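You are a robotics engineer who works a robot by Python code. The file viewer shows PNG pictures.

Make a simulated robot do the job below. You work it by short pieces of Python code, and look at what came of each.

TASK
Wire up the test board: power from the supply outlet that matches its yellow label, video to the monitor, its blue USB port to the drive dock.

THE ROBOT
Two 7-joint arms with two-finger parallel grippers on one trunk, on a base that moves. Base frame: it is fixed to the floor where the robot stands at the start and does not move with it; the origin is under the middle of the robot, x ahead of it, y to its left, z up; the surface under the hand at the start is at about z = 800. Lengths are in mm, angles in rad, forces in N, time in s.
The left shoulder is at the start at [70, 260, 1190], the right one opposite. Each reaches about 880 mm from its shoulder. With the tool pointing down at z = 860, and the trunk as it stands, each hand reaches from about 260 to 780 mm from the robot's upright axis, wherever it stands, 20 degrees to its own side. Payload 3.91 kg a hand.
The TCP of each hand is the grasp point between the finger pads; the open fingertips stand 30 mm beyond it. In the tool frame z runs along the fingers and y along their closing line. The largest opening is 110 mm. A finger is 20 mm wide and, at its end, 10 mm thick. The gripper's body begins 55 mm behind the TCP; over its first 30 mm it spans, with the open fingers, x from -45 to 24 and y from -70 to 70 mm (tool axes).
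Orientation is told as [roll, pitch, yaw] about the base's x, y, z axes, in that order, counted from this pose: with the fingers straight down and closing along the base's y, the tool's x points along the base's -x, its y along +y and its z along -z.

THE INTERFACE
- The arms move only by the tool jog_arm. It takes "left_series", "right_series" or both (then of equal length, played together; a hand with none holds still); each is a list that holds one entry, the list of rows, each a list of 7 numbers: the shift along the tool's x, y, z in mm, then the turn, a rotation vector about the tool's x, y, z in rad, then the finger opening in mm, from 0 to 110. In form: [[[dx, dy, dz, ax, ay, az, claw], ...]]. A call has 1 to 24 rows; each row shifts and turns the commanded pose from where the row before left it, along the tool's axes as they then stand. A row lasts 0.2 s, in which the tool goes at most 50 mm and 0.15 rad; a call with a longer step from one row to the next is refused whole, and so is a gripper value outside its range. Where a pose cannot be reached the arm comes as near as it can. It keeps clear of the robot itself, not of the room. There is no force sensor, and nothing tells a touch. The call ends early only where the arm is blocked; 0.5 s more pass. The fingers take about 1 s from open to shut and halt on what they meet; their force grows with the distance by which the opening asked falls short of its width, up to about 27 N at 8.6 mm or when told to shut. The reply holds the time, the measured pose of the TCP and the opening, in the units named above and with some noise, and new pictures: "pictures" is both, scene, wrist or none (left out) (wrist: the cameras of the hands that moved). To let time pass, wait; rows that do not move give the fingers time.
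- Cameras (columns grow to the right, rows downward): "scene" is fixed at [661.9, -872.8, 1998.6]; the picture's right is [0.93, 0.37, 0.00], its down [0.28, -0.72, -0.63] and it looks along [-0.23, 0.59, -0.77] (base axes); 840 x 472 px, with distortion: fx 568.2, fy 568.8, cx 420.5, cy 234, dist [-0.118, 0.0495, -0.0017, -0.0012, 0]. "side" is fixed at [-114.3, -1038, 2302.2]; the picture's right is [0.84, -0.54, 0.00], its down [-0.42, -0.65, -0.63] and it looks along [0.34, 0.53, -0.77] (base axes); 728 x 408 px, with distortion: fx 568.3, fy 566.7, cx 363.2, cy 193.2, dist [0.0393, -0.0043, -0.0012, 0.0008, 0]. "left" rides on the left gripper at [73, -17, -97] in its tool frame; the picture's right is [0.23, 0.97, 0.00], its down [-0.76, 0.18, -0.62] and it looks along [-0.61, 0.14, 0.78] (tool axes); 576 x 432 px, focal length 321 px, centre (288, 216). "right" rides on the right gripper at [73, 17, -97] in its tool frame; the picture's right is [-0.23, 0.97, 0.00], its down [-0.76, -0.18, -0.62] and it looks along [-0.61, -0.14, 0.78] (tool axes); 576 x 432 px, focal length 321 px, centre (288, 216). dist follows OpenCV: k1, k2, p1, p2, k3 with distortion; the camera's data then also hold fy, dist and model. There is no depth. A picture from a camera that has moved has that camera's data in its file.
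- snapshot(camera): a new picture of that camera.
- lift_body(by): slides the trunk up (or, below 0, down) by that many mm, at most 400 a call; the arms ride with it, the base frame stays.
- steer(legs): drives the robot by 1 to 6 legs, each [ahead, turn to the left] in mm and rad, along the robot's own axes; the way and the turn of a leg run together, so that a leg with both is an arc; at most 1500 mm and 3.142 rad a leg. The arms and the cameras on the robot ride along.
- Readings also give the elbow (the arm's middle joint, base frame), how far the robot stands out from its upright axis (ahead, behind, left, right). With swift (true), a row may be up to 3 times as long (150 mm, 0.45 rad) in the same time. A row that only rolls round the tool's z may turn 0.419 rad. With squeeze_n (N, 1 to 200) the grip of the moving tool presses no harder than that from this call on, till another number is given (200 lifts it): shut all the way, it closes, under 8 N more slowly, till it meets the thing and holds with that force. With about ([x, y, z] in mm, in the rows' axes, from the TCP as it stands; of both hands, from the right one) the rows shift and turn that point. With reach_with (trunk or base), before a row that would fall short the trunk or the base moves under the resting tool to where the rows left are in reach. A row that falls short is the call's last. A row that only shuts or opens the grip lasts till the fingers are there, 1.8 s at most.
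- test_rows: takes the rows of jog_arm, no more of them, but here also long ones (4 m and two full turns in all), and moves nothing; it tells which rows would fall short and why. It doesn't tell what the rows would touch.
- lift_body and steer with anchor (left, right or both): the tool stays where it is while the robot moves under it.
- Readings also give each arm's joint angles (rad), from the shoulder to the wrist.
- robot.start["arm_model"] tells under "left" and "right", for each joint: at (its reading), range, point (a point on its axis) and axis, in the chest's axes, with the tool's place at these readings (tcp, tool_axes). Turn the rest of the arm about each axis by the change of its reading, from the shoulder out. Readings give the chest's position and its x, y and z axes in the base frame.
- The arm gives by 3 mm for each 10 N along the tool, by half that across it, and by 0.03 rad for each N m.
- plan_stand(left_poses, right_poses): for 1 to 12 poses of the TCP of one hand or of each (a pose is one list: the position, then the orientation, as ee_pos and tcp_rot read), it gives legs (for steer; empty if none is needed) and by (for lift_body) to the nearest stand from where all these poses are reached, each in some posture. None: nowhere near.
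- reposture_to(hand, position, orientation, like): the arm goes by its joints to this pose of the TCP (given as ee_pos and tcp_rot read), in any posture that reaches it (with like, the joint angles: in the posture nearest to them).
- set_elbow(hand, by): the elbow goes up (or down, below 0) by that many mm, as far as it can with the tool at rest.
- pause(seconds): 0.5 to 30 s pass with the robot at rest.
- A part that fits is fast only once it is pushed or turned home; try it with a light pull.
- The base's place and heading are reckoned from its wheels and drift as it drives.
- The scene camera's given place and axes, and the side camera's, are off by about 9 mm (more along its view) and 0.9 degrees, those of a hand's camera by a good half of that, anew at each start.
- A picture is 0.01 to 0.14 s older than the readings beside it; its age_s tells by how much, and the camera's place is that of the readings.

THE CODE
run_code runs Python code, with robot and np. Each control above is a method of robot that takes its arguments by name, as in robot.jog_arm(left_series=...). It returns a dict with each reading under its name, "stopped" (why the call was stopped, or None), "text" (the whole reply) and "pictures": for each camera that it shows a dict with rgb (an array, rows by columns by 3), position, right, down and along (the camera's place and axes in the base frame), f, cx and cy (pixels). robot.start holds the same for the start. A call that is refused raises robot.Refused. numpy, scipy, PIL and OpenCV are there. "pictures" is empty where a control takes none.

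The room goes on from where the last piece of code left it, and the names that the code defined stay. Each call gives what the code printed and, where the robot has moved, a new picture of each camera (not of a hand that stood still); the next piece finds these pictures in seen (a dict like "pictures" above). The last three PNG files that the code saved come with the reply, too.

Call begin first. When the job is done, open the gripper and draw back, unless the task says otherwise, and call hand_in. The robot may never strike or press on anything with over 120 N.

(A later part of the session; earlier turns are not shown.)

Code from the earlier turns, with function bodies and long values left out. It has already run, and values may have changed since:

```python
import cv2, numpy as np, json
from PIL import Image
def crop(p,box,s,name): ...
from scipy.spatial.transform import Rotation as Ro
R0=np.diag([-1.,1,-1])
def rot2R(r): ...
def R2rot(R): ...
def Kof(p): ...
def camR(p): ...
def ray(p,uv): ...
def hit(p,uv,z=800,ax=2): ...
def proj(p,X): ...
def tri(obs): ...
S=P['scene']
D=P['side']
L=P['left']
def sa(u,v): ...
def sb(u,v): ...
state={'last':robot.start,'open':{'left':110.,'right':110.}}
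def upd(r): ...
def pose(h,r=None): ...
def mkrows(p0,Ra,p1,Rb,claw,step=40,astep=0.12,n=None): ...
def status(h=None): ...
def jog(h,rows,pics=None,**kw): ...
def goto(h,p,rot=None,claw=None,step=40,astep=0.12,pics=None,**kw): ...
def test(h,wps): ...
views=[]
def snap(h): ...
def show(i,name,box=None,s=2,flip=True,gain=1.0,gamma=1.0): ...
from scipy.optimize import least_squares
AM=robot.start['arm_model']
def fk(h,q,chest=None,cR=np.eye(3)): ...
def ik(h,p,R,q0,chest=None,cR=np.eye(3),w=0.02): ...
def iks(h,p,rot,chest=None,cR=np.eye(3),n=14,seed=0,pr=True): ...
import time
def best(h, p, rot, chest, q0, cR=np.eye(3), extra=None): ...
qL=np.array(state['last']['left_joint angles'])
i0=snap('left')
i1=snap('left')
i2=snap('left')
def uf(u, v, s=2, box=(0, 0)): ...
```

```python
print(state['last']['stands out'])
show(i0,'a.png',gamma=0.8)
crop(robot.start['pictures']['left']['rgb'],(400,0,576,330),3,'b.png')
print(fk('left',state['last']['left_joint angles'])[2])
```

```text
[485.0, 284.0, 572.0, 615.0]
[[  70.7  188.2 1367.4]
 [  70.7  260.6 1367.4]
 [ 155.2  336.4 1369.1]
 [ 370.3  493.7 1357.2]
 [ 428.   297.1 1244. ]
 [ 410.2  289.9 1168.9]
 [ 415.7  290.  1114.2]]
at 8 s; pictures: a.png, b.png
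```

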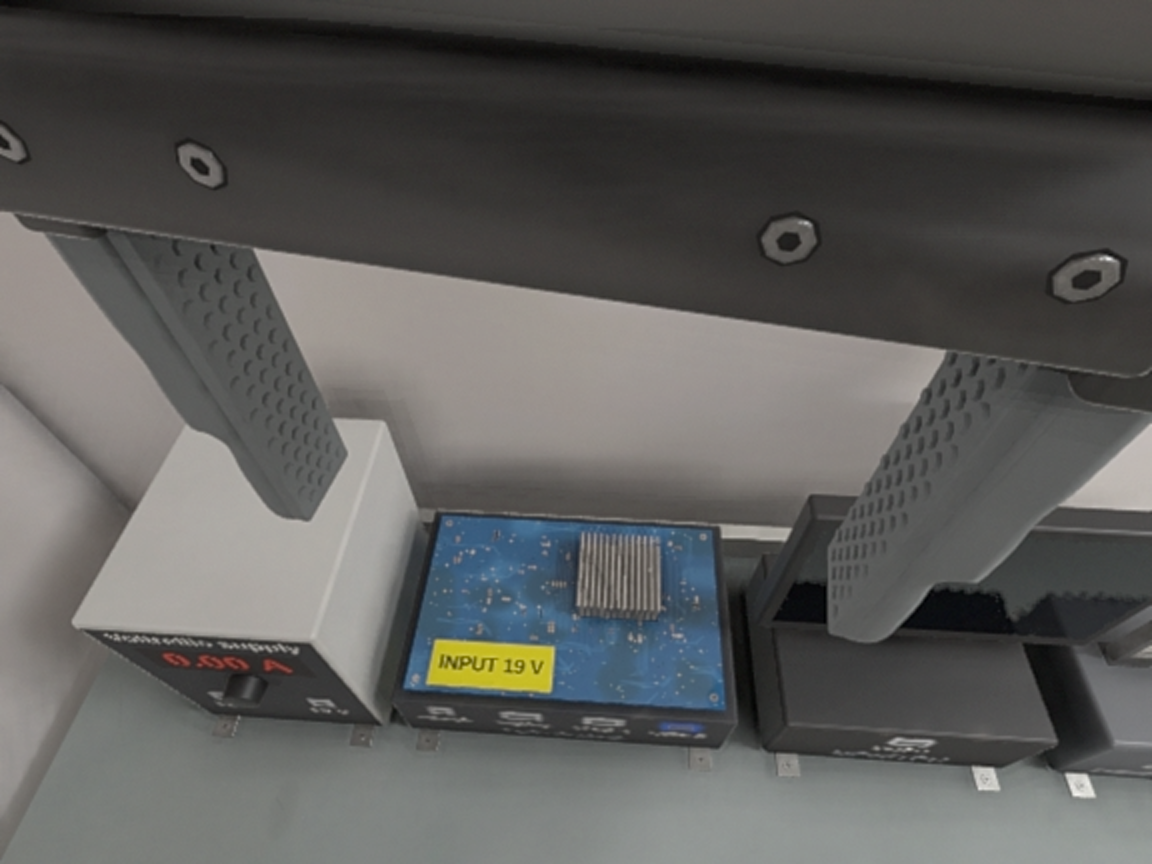

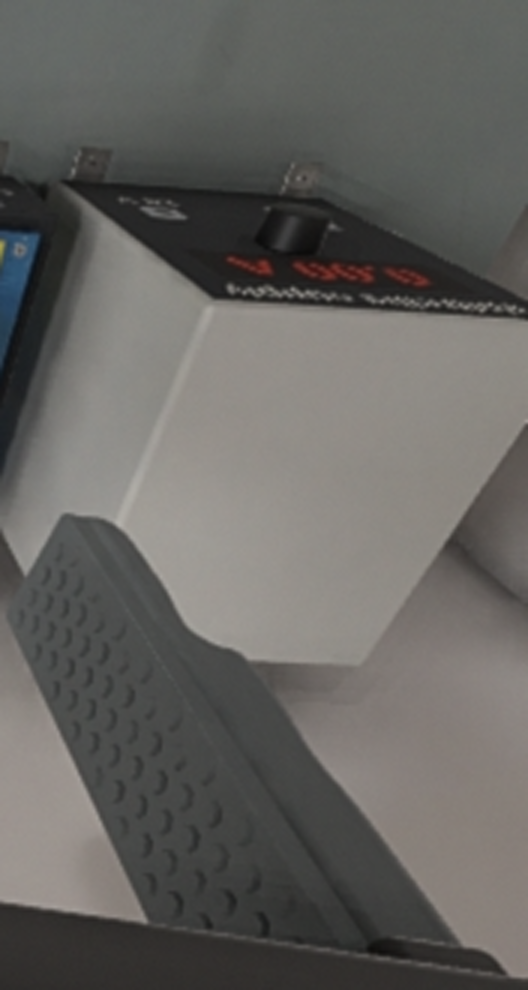

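```python
def vert(obs):
    A=[];b=[]
    for p,uv in obs:
        o,v=ray(p,uv);n=np.array([-v[1],v[0]]);n/=np.linalg.norm(n);A.append(n);b.append(n@o[:2])
    A=np.array(A);b=np.array(b);x=np.linalg.lstsq(A,b,rcond=None)[0];return x,A@x-b
print(vert([(views[i0],uf(0,385)),(views[i0],uf(130,510)),(S,(592,105)),(S,(622,5)),(D,(292,5)),(D,(296,60)),(L,(552,181))]))
```

```text
(array([644.4, 647.4]), array([-2.4, -1.7, -3.7,  3.8,  6. , -2.2,  0.3]))
at 8 s; pictures: none, as the robot has not moved
```

```python
A=0.165
def Rz(a): return Ro.from_euler('z',a).as_matrix()
RB=Rz(A)
def B(u,v,z): return RB@np.array([u,v,z],float)
def toB(p): return np.asarray(p,float)@RB
def BR(tilt,yaw=0,roll=0): return rot2R([roll,-tilt,A+yaw])
def best2(h,p,R,chest,cR,q0,vmax=400):
    rg=np.array(AM[h]['range']);p=np.array(p,float)
    def f(q):
        a,b,pts=fk(h,q,chest,cR)
        mg=np.minimum(q-rg[:,0],rg[:,1]-q)
        return np.r_[(a-p)/2,Ro.from_matrix(b.T@R).as_rotvec()*100,np.maximum(0,0.45-mg),max(0,toB(pts[3])[1]-vmax)/50,0.01*(q-q0)]
    s=least_squares(f,np.clip(q0,rg[:,0]+.01,rg[:,1]-.01),bounds=(rg[:,0],rg[:,1]),max_nfev=50)
    q=s.x;mg=np.minimum(q-rg[:,0],rg[:,1]-q)
    return q,np.linalg.norm(s.fun[:6]),mg.min(),int(mg.argmin())+1,toB(fk(h,q,chest,cR)[2][3])
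qL=np.array(state['last']['left_joint angles'])
t=time.time()
for bu,bv,hd in [(-60,-100,0),(-60,-100,0.3),(-120,-100,0),(-120,-100,0.3),(-120,0,0),(-60,-200,0.3),(0,-200,0.3)]:
  for cz in (1250,1380):
    s=''
    for p,R in [(B(578,340,868),BR(.45)),(B(500,300,900),BR(.45)),(B(578,270,868),BR(.45)),(B(320,40,828),BR(.45,-1.57)),(B(320,80,930),BR(.45,-1.57))]:
        q,e,mg,j,el=best2('left',p,R,B(bu,bv,cz),Rz(A+hd),qL if p[0]>400 else qL-np.array([0,0,0,0,0,0,1.5]))
        s+=' | e%.1f m%.2f j%d v%d'%(e,mg,j,el[1])
    print(bu,bv,hd,cz,s)
print(time.time()-t)
```

```text
-60 -100 0 1250  | e0.0 m0.17 j3 v409 | e0.0 m0.00 j3 v425 | e0.0 m0.51 j3 v399 | e0.0 m0.43 j4 v380 | e0.0 m0.22 j4 v402
-60 -100 0 1380  | e0.0 m0.72 j3 v390 | e0.0 m0.13 j3 v408 | e0.0 m0.45 j3 v357 | e0.0 m0.50 j3 v343 | e0.0 m0.48 j4 v399
-60 -100 0.3 1250  | e0.0 m0.57 j3 v370 | e0.0 m0.28 j3 v404 | e0.0 m0.65 j3 v349 | e0.0 m0.54 j5 v364 | e0.0 m0.50 j4 v400
-60 -100 0.3 1380  | e0.0 m0.29 j4 v275 | e0.0 m0.50 j3 v393 | e0.0 m0.50 j2 v278 | e0.0 m0.67 j2 v329 | e0.0 m0.60 j5 v387
-120 -100 0 1250  | e0.0 m0.65 j5 v388 | e0.0 m0.17 j3 v408 | e0.0 m0.66 j5 v363 | e0.0 m0.62 j4 v362 | e0.0 m0.42 j4 v400
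-120 -100 0 1380  | e0.0 m0.54 j4 v317 | e0.0 m0.53 j3 v399 | e0.0 m0.45 j3 v300 | e0.0 m0.76 j3 v333 | e0.0 m0.62 j3 v385
-120 -100 0.3 1250  | e0.0 m0.09 j3 v262 | e0.0 m0.64 j5 v384 | e0.0 m0.40 j2 v252 | e0.0 m0.53 j5 v338 | e0.0 m0.58 j5 v378
-120 -100 0.3 1380  | e19.3 m0.00 j3 v250 | e0.0 m0.52 j3 v338 | e14.1 m0.00 j3 v214 | e0.0 m0.56 j2 v294 | e0.0 m0.61 j5 v358
-120 0 0 1250  | e0.0 m0.07 j3 v409 | e0.0 m0.00 j3 v419 | e0.0 m0.47 j3 v398 | e0.0 m0.61 j5 v380 | e0.0 m0.44 j3 v400
-120 0 0 1380  | e0.0 m0.45 j3 v388 | e0.0 m0.08 j3 v407 | e0.0 m0.45 j3 v351 | e0.0 m0.73 j2 v353 | e0.0 m0.55 j3 v400
-60 -200 0.3 1250  | e0.0 m0.50 j4 v267 | e0.0 m0.63 j5 v360 | e0.0 m0.56 j3 v275 | e0.0 m0.63 j5 v329 | e0.0 m0.54 j4 v362
-60 -200 0.3 1380  | e10.3 m0.00 j3 v207 | e0.0 m0.45 j3 v319 | e0.6 m0.00 j3 v173 | e0.0 m0.56 j3 v288 | e0.0 m0.63 j3 v342
0 -200 0.3 1250  | e0.0 m0.67 j3 v345 | e0.0 m0.66 j5 v393 | e0.0 m0.56 j3 v331 | e0.0 m0.50 j4 v351 | e0.0 m0.33 j4 v388
0 -200 0.3 1380  | e0.0 m0.45 j3 v281 | e0.0 m0.45 j3 v360 | e0.0 m0.45 j3 v281 | e0.0 m0.49 j3 v314 | e0.0 m0.55 j3 v365
7.672472238540649
at 8 s; pictures: none, as the robot has not moved
```

```python
def st(h):
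    r=state['last'];p,R=pose(h);e=Ro.from_matrix(RB.T@R@R0.T).as_euler('xyz')
    print(h,'B',toB(p),'rpy',[round(float(x),3) for x in e],'open',r[h+'_opening'],'elbowB',toB(r[h+'_elbow']),'q',[round(x,2) for x in r[h+'_joint angles']],'chestz',r['chest position'][2],'t',r['t'])
test('left',[([480,220,1050],[0,0,-0.1]),([540,140,1170],[0,0,-0.3])])
goto('left',[480,220,1050],[0,0,-0.1]);st('left')
goto('left',[540,140,1170],[0,0,-0.3]);st('left');print(state['last']['stands out'])
```

```text
every row is in reach
left B [ 510.9  141.8 1055.5] rpy [0.0, 0.0, -0.259] open 110.1 elbowB [ 472.   353.3 1407.4] q [1.73, 0.53, -2.01, 1.94, -1.19, 0.01, 2.85] chestz 1367.3 t 9.3
left B [ 555.3   43.  1169.8] rpy [-0.004, 0.004, -0.47] open 110.1 elbowB [ 467.7  261.9 1493.1] q [1.95, 0.27, -1.97, 1.66, -1.24, 0.34, 2.64] chestz 1367.5 t 10.7
[590.0, 284.0, 407.0, 615.0]
at 11 s; pictures: scene, left, side
```

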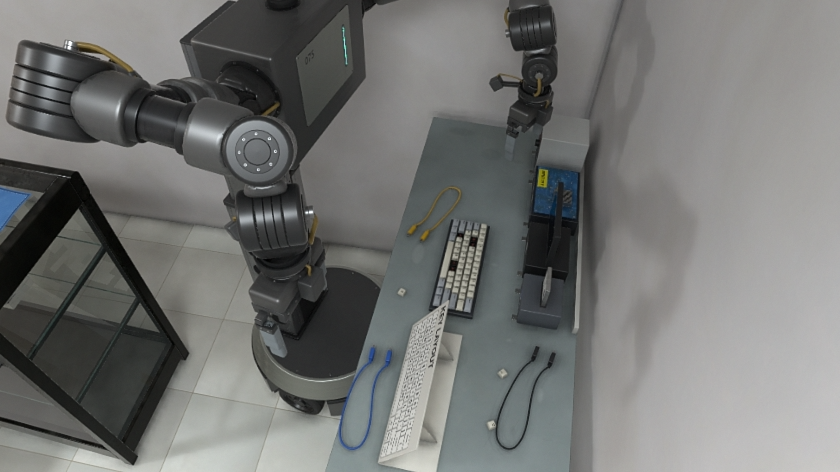

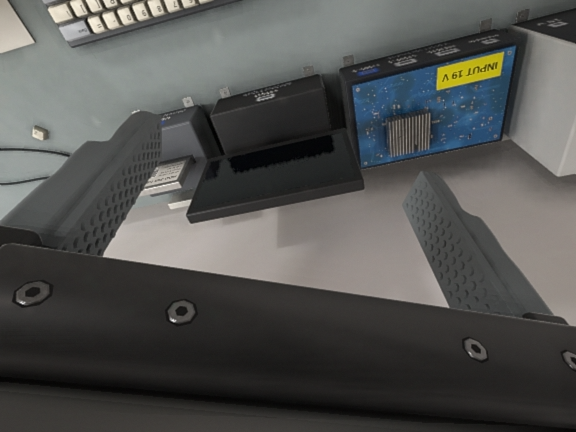

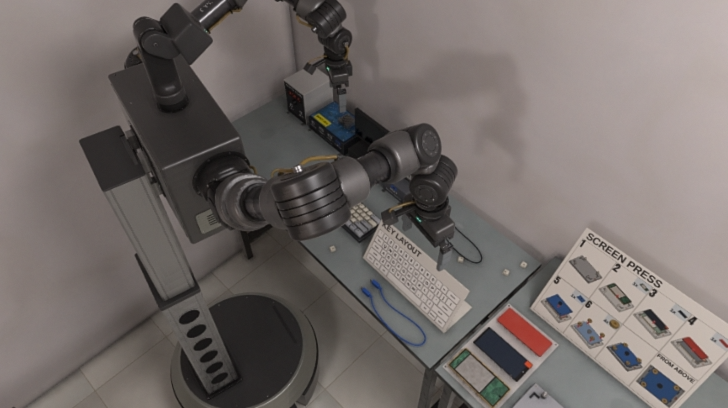

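```python
upd(robot.steer(legs=[[-200,0],[0,-0.75]]));status();
if not state['last']['stopped']:
    upd(robot.steer(legs=[[215,0],[0,1.16]]));status()
ps=[]
for k in range(8):
    r=upd(robot.pause(seconds=0.5));ps.append(r['left_ee_pos']+r['left_tcp_rot']+r['left_joint angles']+r['chest position'])
with np.printoptions(precision=3): print(np.array(ps));print(np.std(ps,0))
```

```text
left pos [ 292.  -275.2 1169.6] rot [-0.003, 0.001, -1.064] open 110.1 elbow [342.5, -46.6, 1492.0] q [1.946, 0.272, -1.972, 1.662, -1.243, 0.332, 2.639]
right pos [-296.7 -629.8 1323.8] rot [-0.001, 0.003, -0.758] open 109.9 elbow [-484.0, -461.9, 1624.0] q [-0.037, 2.323, 0.005, 1.976, -1.182, 0.661, 2.129]
t 14.4 stopped None chest [-192.2, -0.2, 1367.4] base [-191.9, 1.2, -0.755]
left pos [ 387.9  213.8 1169.5] rot [-0.002, 0.0, 0.156] open 110.1 elbow [188.7, 341.6, 1492.8] q [1.944, 0.274, -1.97, 1.662, -1.243, 0.332, 2.637]
right pos [ 518.6 -461.7 1324.5] rot [0.001, 0.0, 0.458] open 109.9 elbow [296.5, -577.6, 1626.7] q [-0.037, 2.323, 0.007, 1.976, -1.182, 0.663, 2.128]
t 19.2 stopped None chest [-38.5, -146.8, 1367.8] base [-37.3, -147.4, 0.458]
[[ 388.2    214.1   1169.4     -0.002    0.       0.156    1.944    0.274   -1.97     1.662   -1.243    0.332    2.637  -38.3   -147.7   1368.8  ]
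 [ 386.6    214.6   1168.8     -0.002    0.       0.156    1.944    0.274   -1.97     1.662   -1.243    0.332    2.637  -38.4   -147.3   1368.8  ]
 [ 386.6    214.6   1168.8     -0.002    0.       0.156    1.944    0.274   -1.97     1.662   -1.243    0.332    2.637  -38.4   -147.3   1368.8  ]
 [ 386.6    214.5   1168.8     -0.002    0.       0.156    1.944    0.274   -1.97     1.662   -1.243    0.332    2.637  -38.4   -147.4   1368.8  ]
 [ 386.6    214.4   1168.9     -0.002    0.       0.156    1.944    0.274   -1.97     1.662   -1.243    0.332    2.637  -38.4   -147.4   1368.8  ]
 [ 386.6    214.4   1168.8     -0.002    0.       0.156    1.944    0.274   -1.97     1.662   -1.243    0.332    2.637  -38.4   -147.4   1368.8  ]
 [ 386.6    214.5   1168.9     -0.002    0.       0.156    1.944    0.274   -1.97     1.662   -1.243    0.332    2.637  -38.4   -147.4   1368.8  ]
 [ 386.6    214.5   1168.9     -0.002    0.       0.156    1.944    0.274   -1.97     1.662   -1.243    0.332    2.637  -38.4   -147.4   1368.8  ]]
[0.529 0.15  0.19  0.    0.    0.    0.    0.    0.    0.    0.    0.    0.    0.033 0.117 0.   ]
at 23 s; pictures: scene, right, left, side
```

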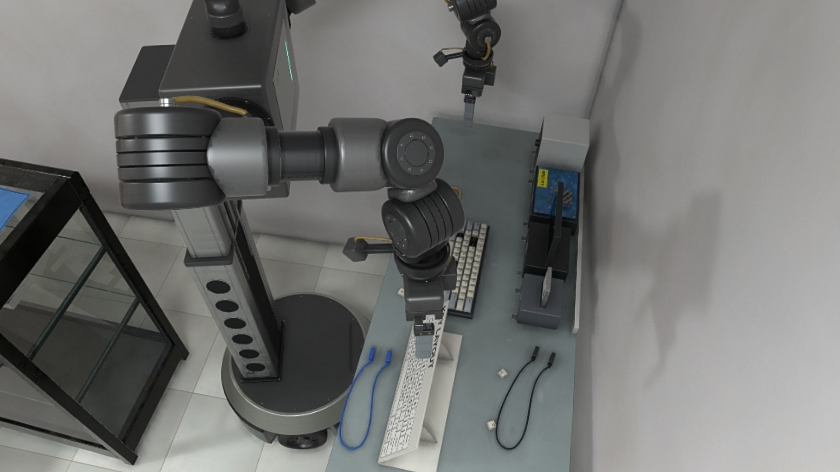

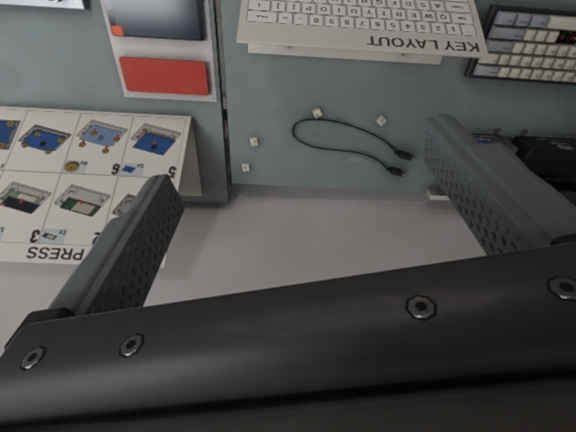

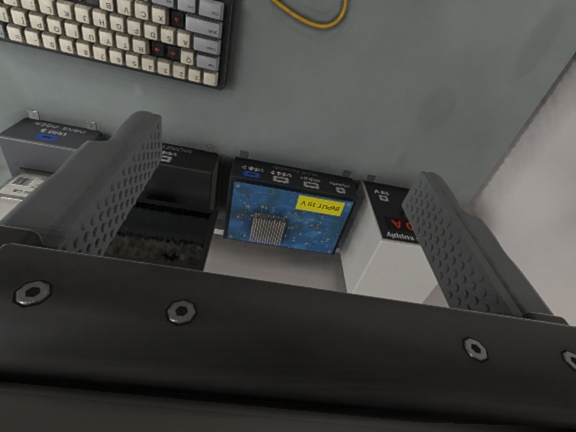

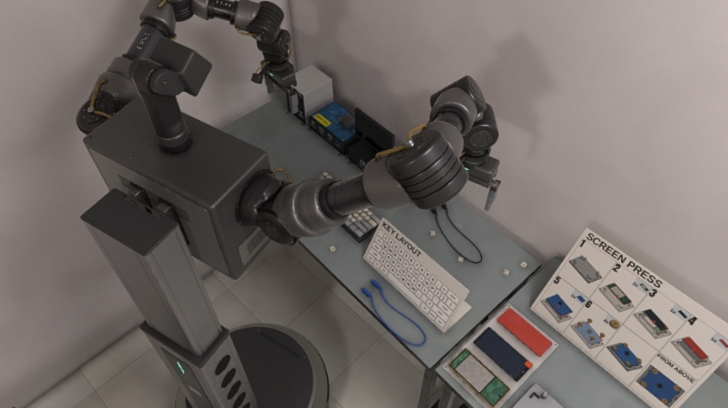

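```python
cmd={};cn={}
def resync(h=None):
    for hh in ([h] if h else ['left','right']):
        cmd[hh]=pose(hh);cn[hh]=1
resync()
def apply_rows(h,rows):
    p,R=cmd[h];p=p.copy();R=R.copy()
    for r in rows:
        p=p+R@np.array(r[:3]);R=R@Ro.from_rotvec(r[3:6]).as_matrix()
    cmd[h]=(p,R)
def resid(h):
    p,R=cmd[h];pm,Rm=pose(h)
    return toB(pm-p),toB(Ro.from_matrix(Rm@R.T).as_rotvec())
def blend(h):
    p,R=cmd[h];pm,Rm=pose(h);cn[h]=min(cn[h]+1,10);k=1/cn[h]
    cmd[h]=(p+k*(pm-p),Ro.from_rotvec(k*Ro.from_matrix(Rm@R.T).as_rotvec()).as_matrix()@R)
def go(h,p,R=None,claw=None,step=35,astep=0.11,learn=False,pr=True,n=None,**kw):
    # p in bench coordinates
    p0,Ra=cmd[h];Rb=Ra if R is None else R
    if claw is not None: state['open'][h]=float(claw)
    rows=mkrows(p0,Ra,B(*p) if p is not None else p0,Rb,state['open'][h],step,astep,n)
    r=jog(h,rows,**kw);apply_rows(h,rows)
    dp,dr=resid(h)
    if pr: print(h,'cmd',toB(cmd[h][0]),'res',dp,'mrad',dr*1000,'open',r[h+'_opening'],'elb',toB(r[h+'_elbow']),'q',[round(x,2) for x in r[h+'_joint angles']],'cz',r['chest position'][2])
    if r['stopped']: resync(h);raise RuntimeError('stopped: '+str(r['stopped']))
    if learn: blend(h)
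    return r
def tst(h,wps):
    p0,Ra=cmd[h];rows=[]
    for p,Rb in wps:
        p=B(*p);Rb=Ra if Rb is None else Rb
        rows+=mkrows(p0,Ra,p,Rb,state['open'][h],150,0.4);p0,Ra=p,Rb
    r=robot.test_rows(**{h+'_series':[rows]});print('test:',r['text']);return 'every row' in r['text']
def snap(h):
    r=robot.snapshot(camera=h)
    p=dict(r['pictures'][h]);p['hand']=h
    if h in('left','right'):
        p['tp'],p['tR']=pose(h);p['cp'],p['cR']=cmd[h];p['q']=state['last'][h+'_joint angles']
    views.append(p);return len(views)-1
st('left')
wps=[((480,200,1020),BR(0.1,-0.1)),((500,220,940),BR(0.3,0)),((540,200,900),BR(0.45,0))]
if tst('left',wps):
    cal=[]
    for p,R in wps:
        go('left',p,R,learn=True);robot.pause(seconds=0.5);cal.append(snap('left'))
    show(cal[1],'a.png');show(cal[2],'b.png')
```

```text
left B [ 416.6  148.1 1168.9] rpy [-0.002, 0.0, -0.009] open 110.1 elbowB [ 241.   305.8 1491.1] q [1.94, 0.27, -1.97, 1.66, -1.24, 0.33, 2.64] chestz 1368.8 t 23.2
test: every row is in reach
left cmd [ 480.  200. 1020.] res [-0.3  1.4 -1.1] mrad [-4.1 -0.6  2.6] open 110.1 elb [ 266.2  307.4 1385. ] q [1.66, 0.25, -2.12, 1.32, -0.99, 0.14, 2.29] cz 1368.1
left cmd [500. 220. 940.] res [-1.3 -1.2  1.3] mrad [ 2.9  2.  -3.1] open 110.1 elb [ 256.1  317.7 1326.4] q [1.51, 0.29, -2.17, 1.28, -0.74, -0.1, 2.31] cz 1368.7
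left cmd [540. 200. 900.] res [ 3.   1.  -0.4] mrad [ 2.7  4.  -0.7] open 110.1 elb [ 259.6  290.3 1279.7] q [1.38, 0.21, -2.16, 1.09, -0.57, -0.17, 2.23] cz 1368.7
at 30 s; pictures: scene, left, side, a.png, b.png
```

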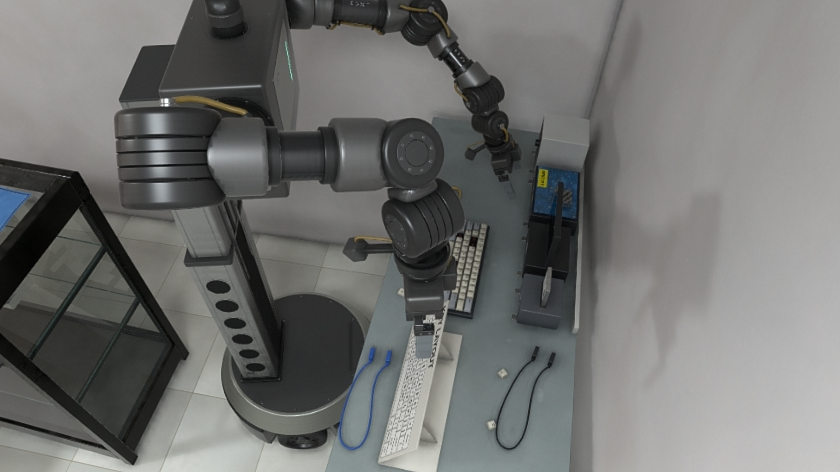

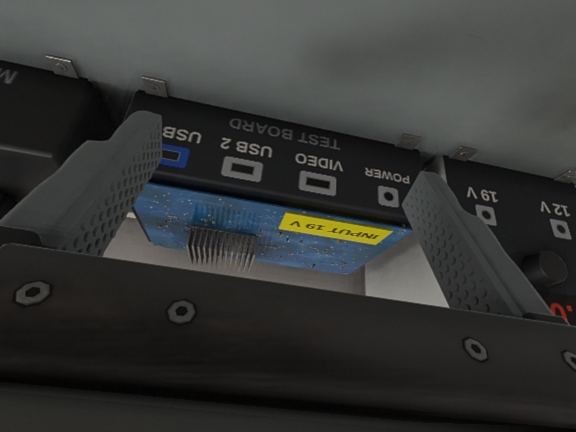

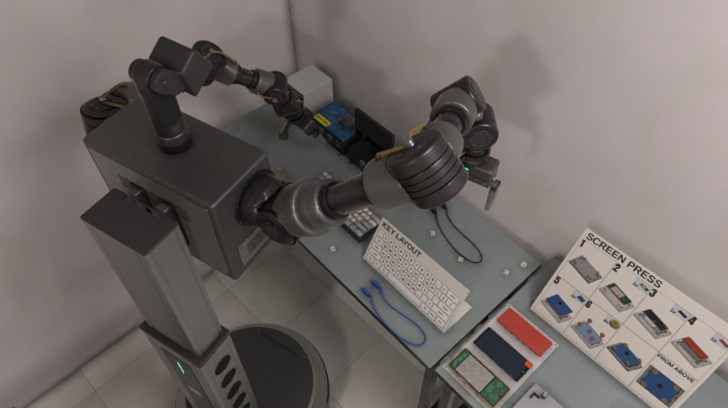

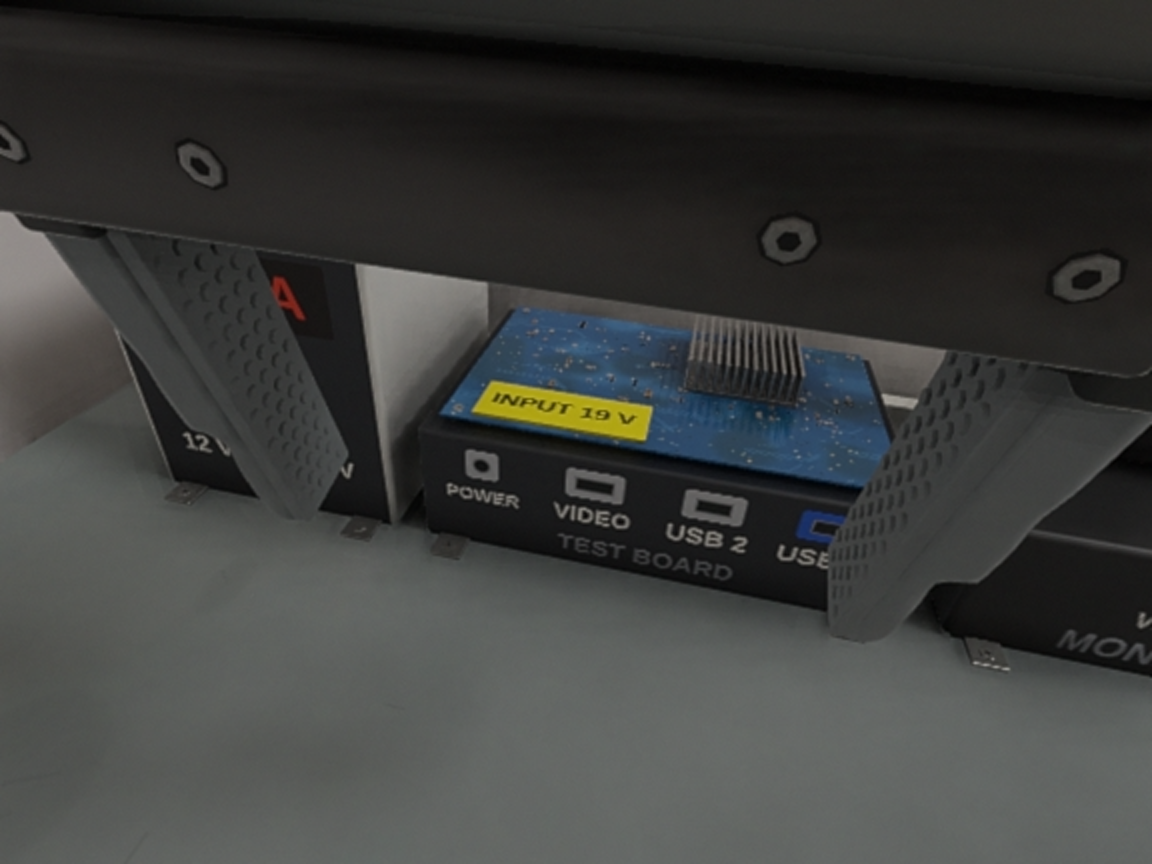

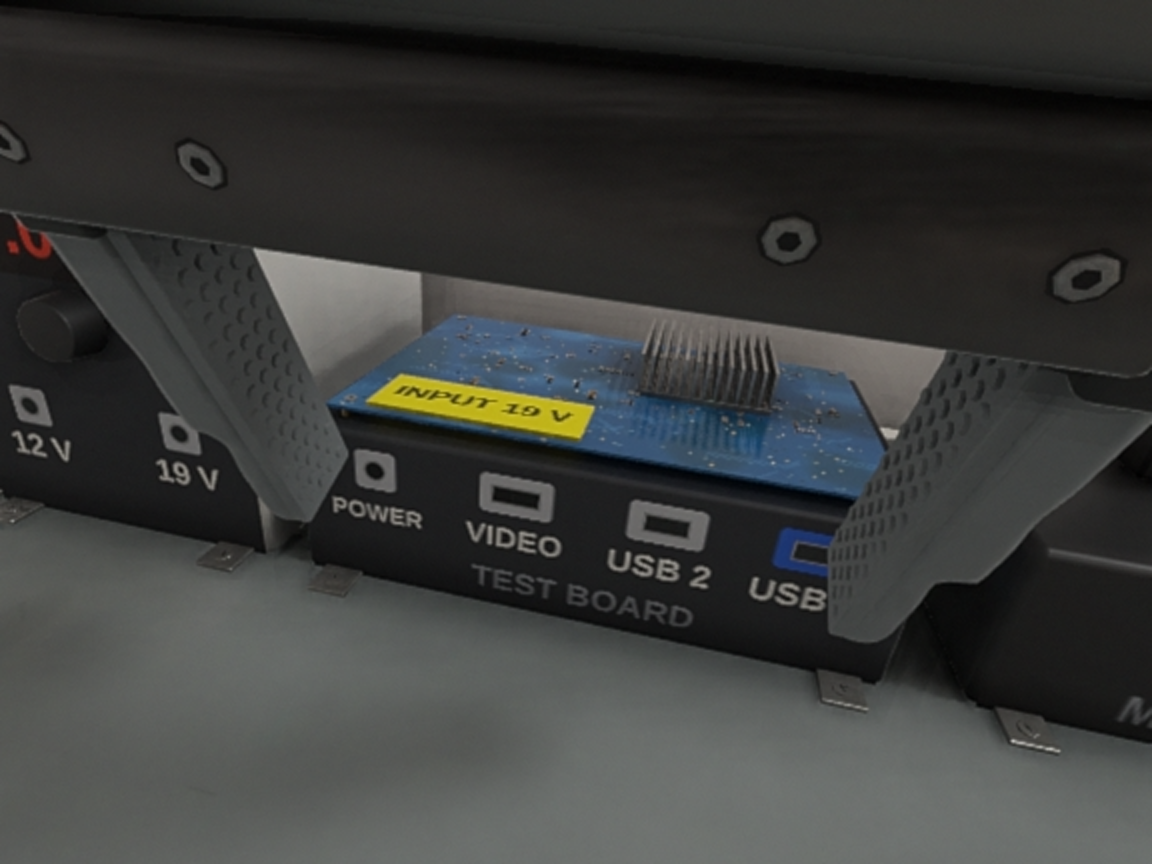

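```python
wps=[((540,270,890),BR(.45)),((525,325,890),BR(.45)),((515,290,920),BR(.35,-.45)),((515,230,920),BR(.35,.35)),((515,200,930),BR(.3,.2,-.25)),((515,200,930),BR(.3,-.3,.25)),((550,165,885),BR(.55,-0.1)),((555,200,980),BR(0,0)),((520,280,1000),BR(0,-0.6))]
for p,R in wps:
    if not tst('left',[(p,R)]): continue
    go('left',p,R,learn=True);upd(robot.pause(seconds=0.5));cal.append(snap('left'))
    if toB(state['last']['left_elbow'])[1]>410: print('elbow!');break
def sheet(ids,name,cols=3,s=1.0):
    ims=[cv2.resize(np.ascontiguousarray(views[i]['rgb'][::-1,::-1]),None,fx=s,fy=s) for i in ids]
    for i,im in zip(ids,ims): cv2.putText(im,str(i),(5,25),0,0.8,(255,255,0),2)
    while len(ims)%cols: ims.append(ims[0]*0)
    Image.fromarray(np.vstack([np.hstack(ims[k:k+cols]) for k in range(0,len(ims),cols)])).save(name)
sheet(cal[3:],'a.png')
```

```text
test: every row is in reach
left cmd [540. 270. 890.] res [ 2.  -1.2  0.3] mrad [ 4.5 -5.  -1.8] open 110.1 elb [ 243.6  317.4 1271. ] q [1.35, 0.3, -2.16, 0.99, -0.51, -0.08, 2.1] cz 1368.7
test: every row is in reach
left cmd [525. 325. 890.] res [ 0.3  2.7 -1.9] mrad [ 3.6 -2.  -0.3] open 110.1 elb [ 223.6  348.8 1266.8] q [1.34, 0.4, -2.16, 0.98, -0.47, -0.03, 2.01] cz 1368.7
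test: every row is in reach
left cmd [515. 290. 920.] res [-2.4  0.7  1.1] mrad [-5.1  0.2 -2.7] open 110.1 elb [ 235.1  345.5 1303.2] q [1.43, 0.38, -2.2, 1.03, -0.55, 0.2, 1.66] cz 1371.3
test: every row is in reach
left cmd [515. 230. 920.] res [-0.4  1.6 -0.3] mrad [-1.8 -0.6 -2.7] open 110.1 elb [ 255.   312.9 1284.4] q [1.38, 0.28, -1.97, 1.15, -0.88, -0.27, 2.5] cz 1366.1
test: every row is in reach
left cmd [515. 200. 930.] res [ 0.6 -0.1  2.1] mrad [1.9 0.4 0.6] open 110.1 elb [ 239.2  335.5 1286.6] q [1.38, 0.36, -1.94, 1.19, -0.71, -0.03, 2.29] cz 1368.4
test: every row is in reach
left cmd [515. 200. 930.] res [-0.1 -3.3  1.1] mrad [-4.5 -1.8  5.8] open 110.1 elb [ 272.6  281.5 1311.8] q [1.47, 0.18, -2.15, 1.23, -0.84, -0.27, 2.11] cz 1365.5
test: every row is in reach
left cmd [550. 165. 885.] res [ 0.6 -1.2  1.1] mrad [2.6 0.7 3.6] open 110.1 elb [ 254.6  286.9 1249.3] q [1.3, 0.22, -2.09, 1.11, -0.47, -0.29, 2.07] cz 1366.0
test: every row is in reach
left cmd [555. 200. 980.] res [ 0.2 -0.4  1.1] mrad [-8. -4. -0.] open 110.1 elb [ 299.6  161.2 1300. ] q [1.45, -0.17, -2.55, 0.37, -0.94, 0.8, 2.16] cz 1367.9
test: every row is in reach
left cmd [ 520.  280. 1000.] res [1.  0.3 1.1] mrad [-0.3 -2.2 -4. ] open 110.1 elb [ 285.4  260.3 1342.6] q [1.57, 0.12, -2.29, 0.73, -1.04, 0.51, 1.43] cz 1366.3
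at 49 s; pictures: scene, left, side, a.png
```

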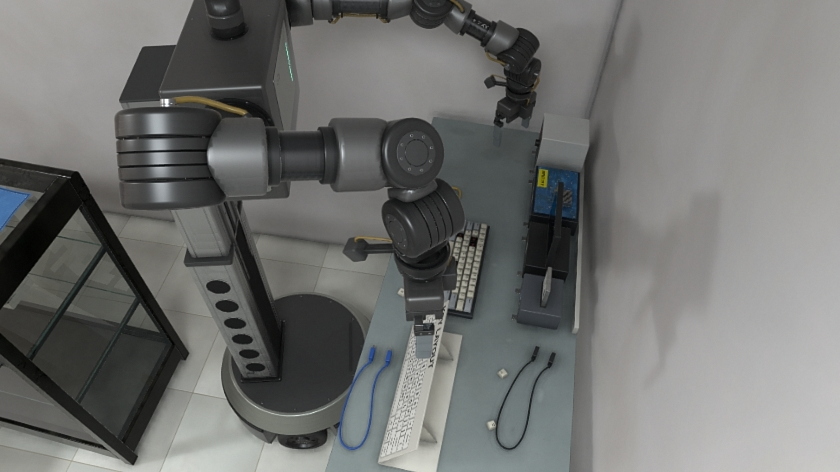

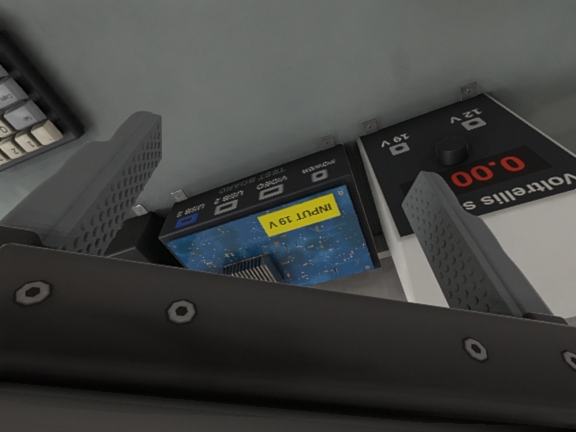

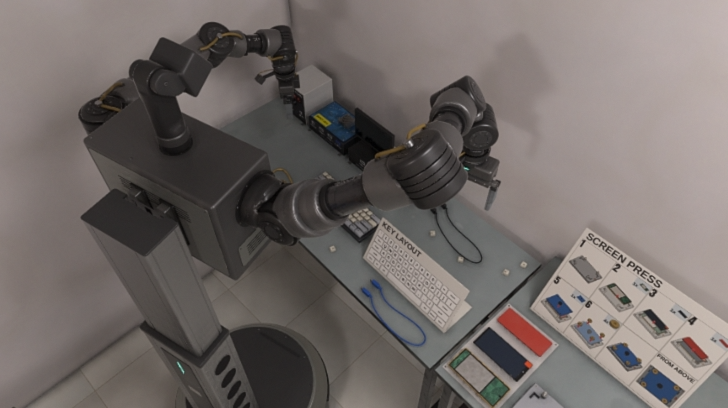

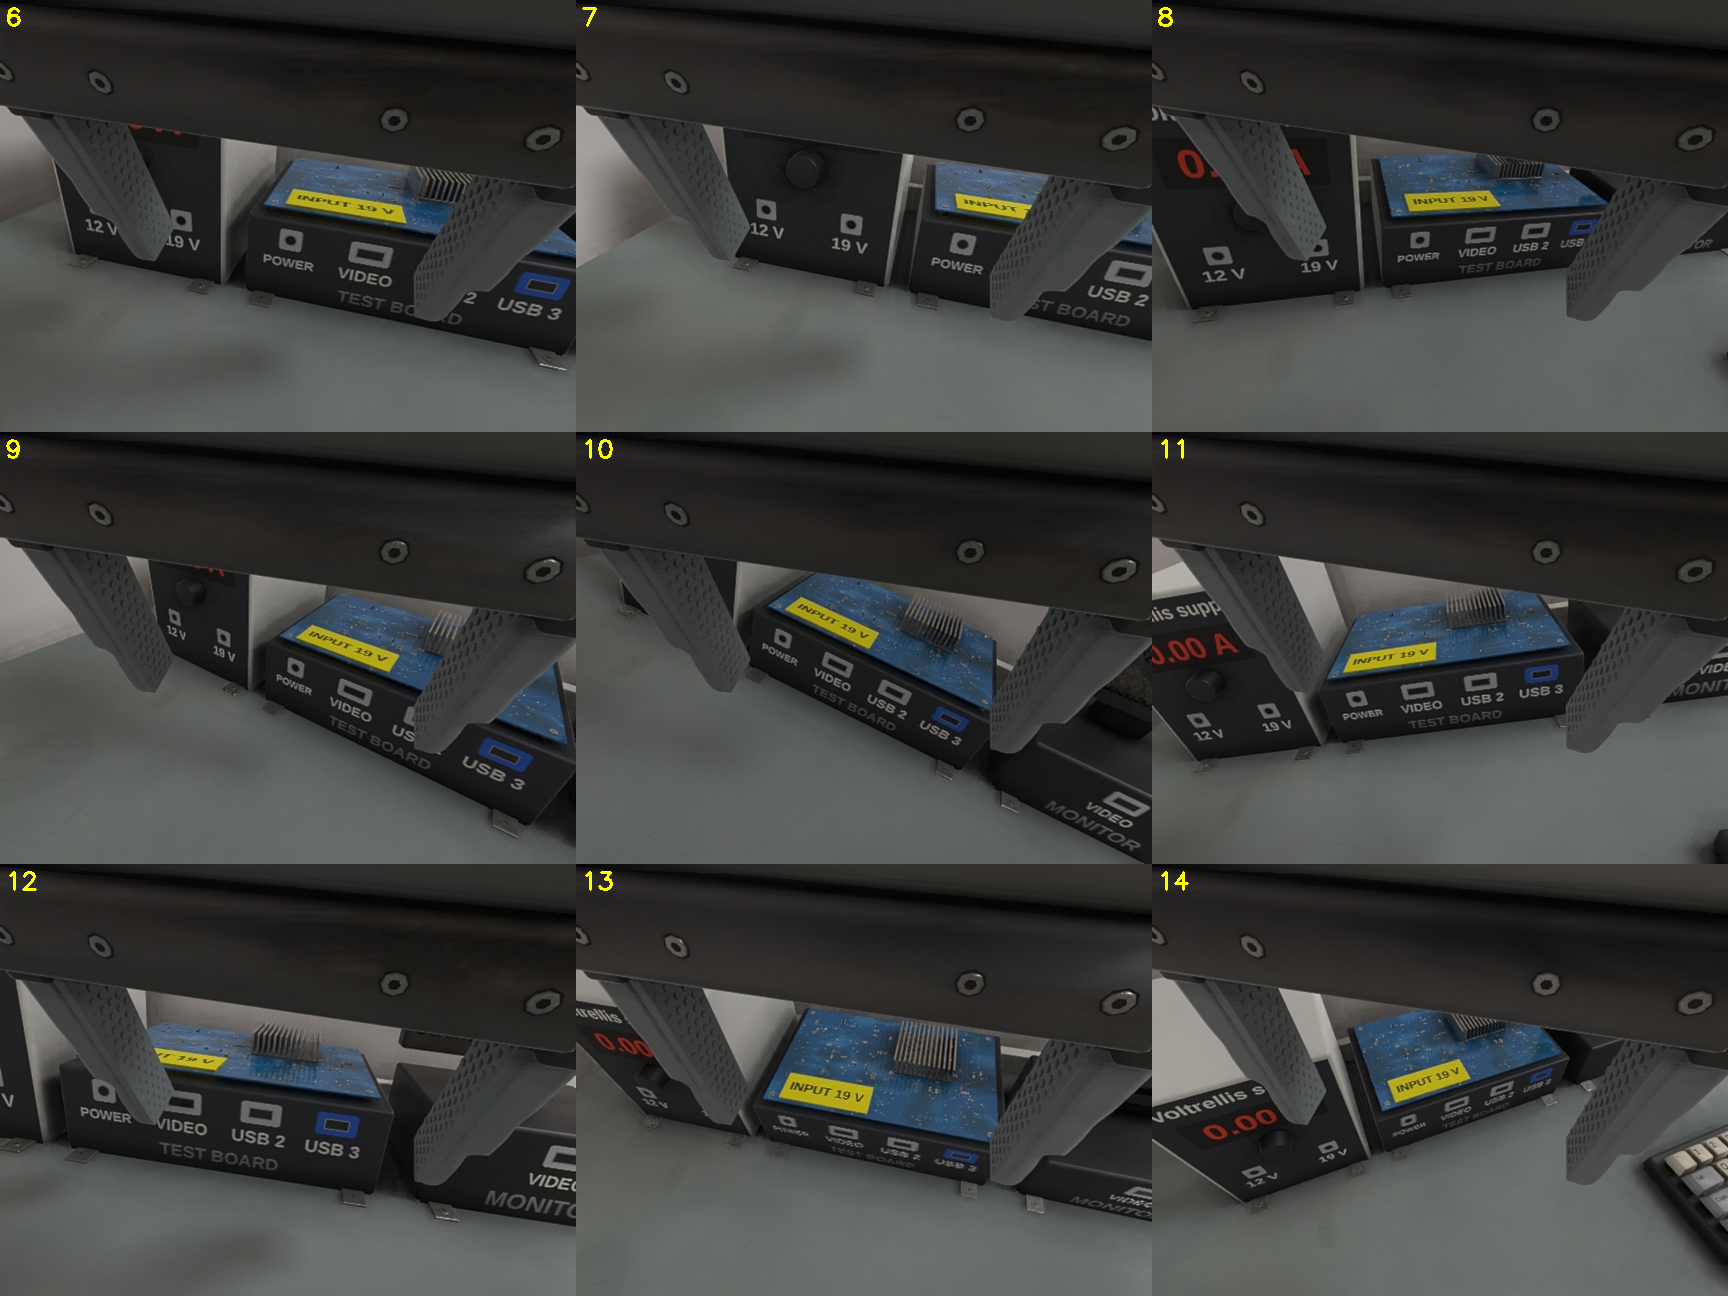

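```python
HE={}
for h in ('left','right'):
    p=robot.start['pictures'][h];tp,tR=pose(h,robot.start)
    sg=-1 if h=='left' else 1
    al=np.array([-73,-sg*17,97.]) 
    print(h,tR.T@(p['position']-tp),np.round(camR(p)@tR,4).tolist())
def nominal(h):
    sg=1 if h=='left' else -1
    r=np.array([0.2268*sg,0.9739,0]);a=np.array([-0.6070,0.1415*sg,0.7820]);a/=np.linalg.norm(a);r-=a*(a@r);r/=np.linalg.norm(r)
    return np.array([73,-17.*sg,-97]),np.array([r,np.cross(a,r),a])
for h in ('left','right'): HE[h]=nominal(h);print(np.round(HE[h][1],4).tolist())
F=321.3;CX,CY=288.,216.
def cam_from_tool(h,tpB,tRB):
    t,Rc=HE[h];return tpB+tRB@t,Rc@tRB.T
def toolB(i,src='m'):
    v=views[i]
    return (toB(v['tp']),RB.T@v['tR']) if src=='m' else (toB(v['cp']),RB.T@v['cR'])
def cam(i):
    v=views[i]
    if 'cam' in v: return v['cam']
    return cam_from_tool(v['hand'],*toolB(i,'c' if 'cp' in v else 'm'))
def pj(c,X):
    x=(np.asarray(X,float)-c[0])@c[1].T
    return np.stack([F*x[...,0]/x[...,2]+CX,F*x[...,1]/x[...,2]+CY],-1)
def bp(c,uv,ax,val):
    d=c[1].T@np.array([(uv[0]-CX)/F,(uv[1]-CY)/F,1]);return c[0]+d*(val-c[0][ax])/d[ax]
def rect(i,O,e1,e2,w,h,res,c=None,img=None):
    # picture of the plane through O (its centre), e1 to the right, e2 down
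    c=c or cam(i);nx,ny=int(round(w/res)),int(round(h/res))
    a=(np.arange(nx)-(nx-1)/2)*res;b=(np.arange(ny)-(ny-1)/2)*res
    X=np.array(O,float)+a[None,:,None]*np.array(e1,float)+b[:,None,None]*np.array(e2,float)
    uv=pj(c,X).astype(np.float32)
    return cv2.remap(np.ascontiguousarray(views[i]['rgb'] if img is None else img),uv[...,0],uv[...,1],cv2.INTER_CUBIC)
FACE=((0,-1,0),(0,0,-1));TOP=((0,-1,0),(-1,0,0))
def grid(im,O,e1,e2,res,step=10):
    im=im.copy();H,W=im.shape[:2];e1=np.array(e1);e2=np.array(e2)
    k1=np.abs(e1).argmax();k2=np.abs(e2).argmax()
    for val in range(int((O[k1]-W*res)//step*step),int(O[k1]+W*res),step):
        x=int(round((val-O[k1])*e1[k1]/res+(W-1)/2))
        if 0<=x<W: cv2.line(im,(x,0),(x,8),(255,255,0),1);cv2.putText(im,str(val),(x-12,20),0,0.35,(255,255,0),1)
    for val in range(int((O[k2]-H*res)//step*step),int(O[k2]+H*res),step):
        y=int(round((val-O[k2])*e2[k2]/res+(H-1)/2))
        if 0<=y<H: cv2.line(im,(0,y),(8,y),(255,255,0),1);cv2.putText(im,str(val),(10,y+4),0,0.35,(255,255,0),1)
    return im
O=(609,260,840)
Image.fromarray(np.vstack([grid(rect(i,O,*FACE,360,80,0.25),O,*FACE,0.25) for i in (5,7,11,12)])).save('a.png')
O=(670,200,867)
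Image.fromarray(np.hstack([grid(rect(i,O,*TOP,220,150,0.3),O,*TOP,0.3) for i in (13,3)])).save('b.png')
```

```text
left [ 72.7 -16.3 -98.4] [[0.2279, 0.9737, -0.0004], [-0.7618, 0.1781, -0.6229], [-0.6064, 0.1422, 0.7823]]
right [ 73.9  18.1 -95.8] [[-0.2291, 0.9734, -0.0008], [-0.7594, -0.1792, -0.6254], [-0.609, -0.1427, 0.7802]]
[[0.2269, 0.9739, -0.0001], [-0.7616, 0.1774, -0.6233], [-0.607, 0.1415, 0.782]]
[[-0.2269, 0.9739, 0.0001], [-0.7616, -0.1774, -0.6233], [-0.607, -0.1415, 0.782]]
at 49 s; pictures: a.png, b.png
```

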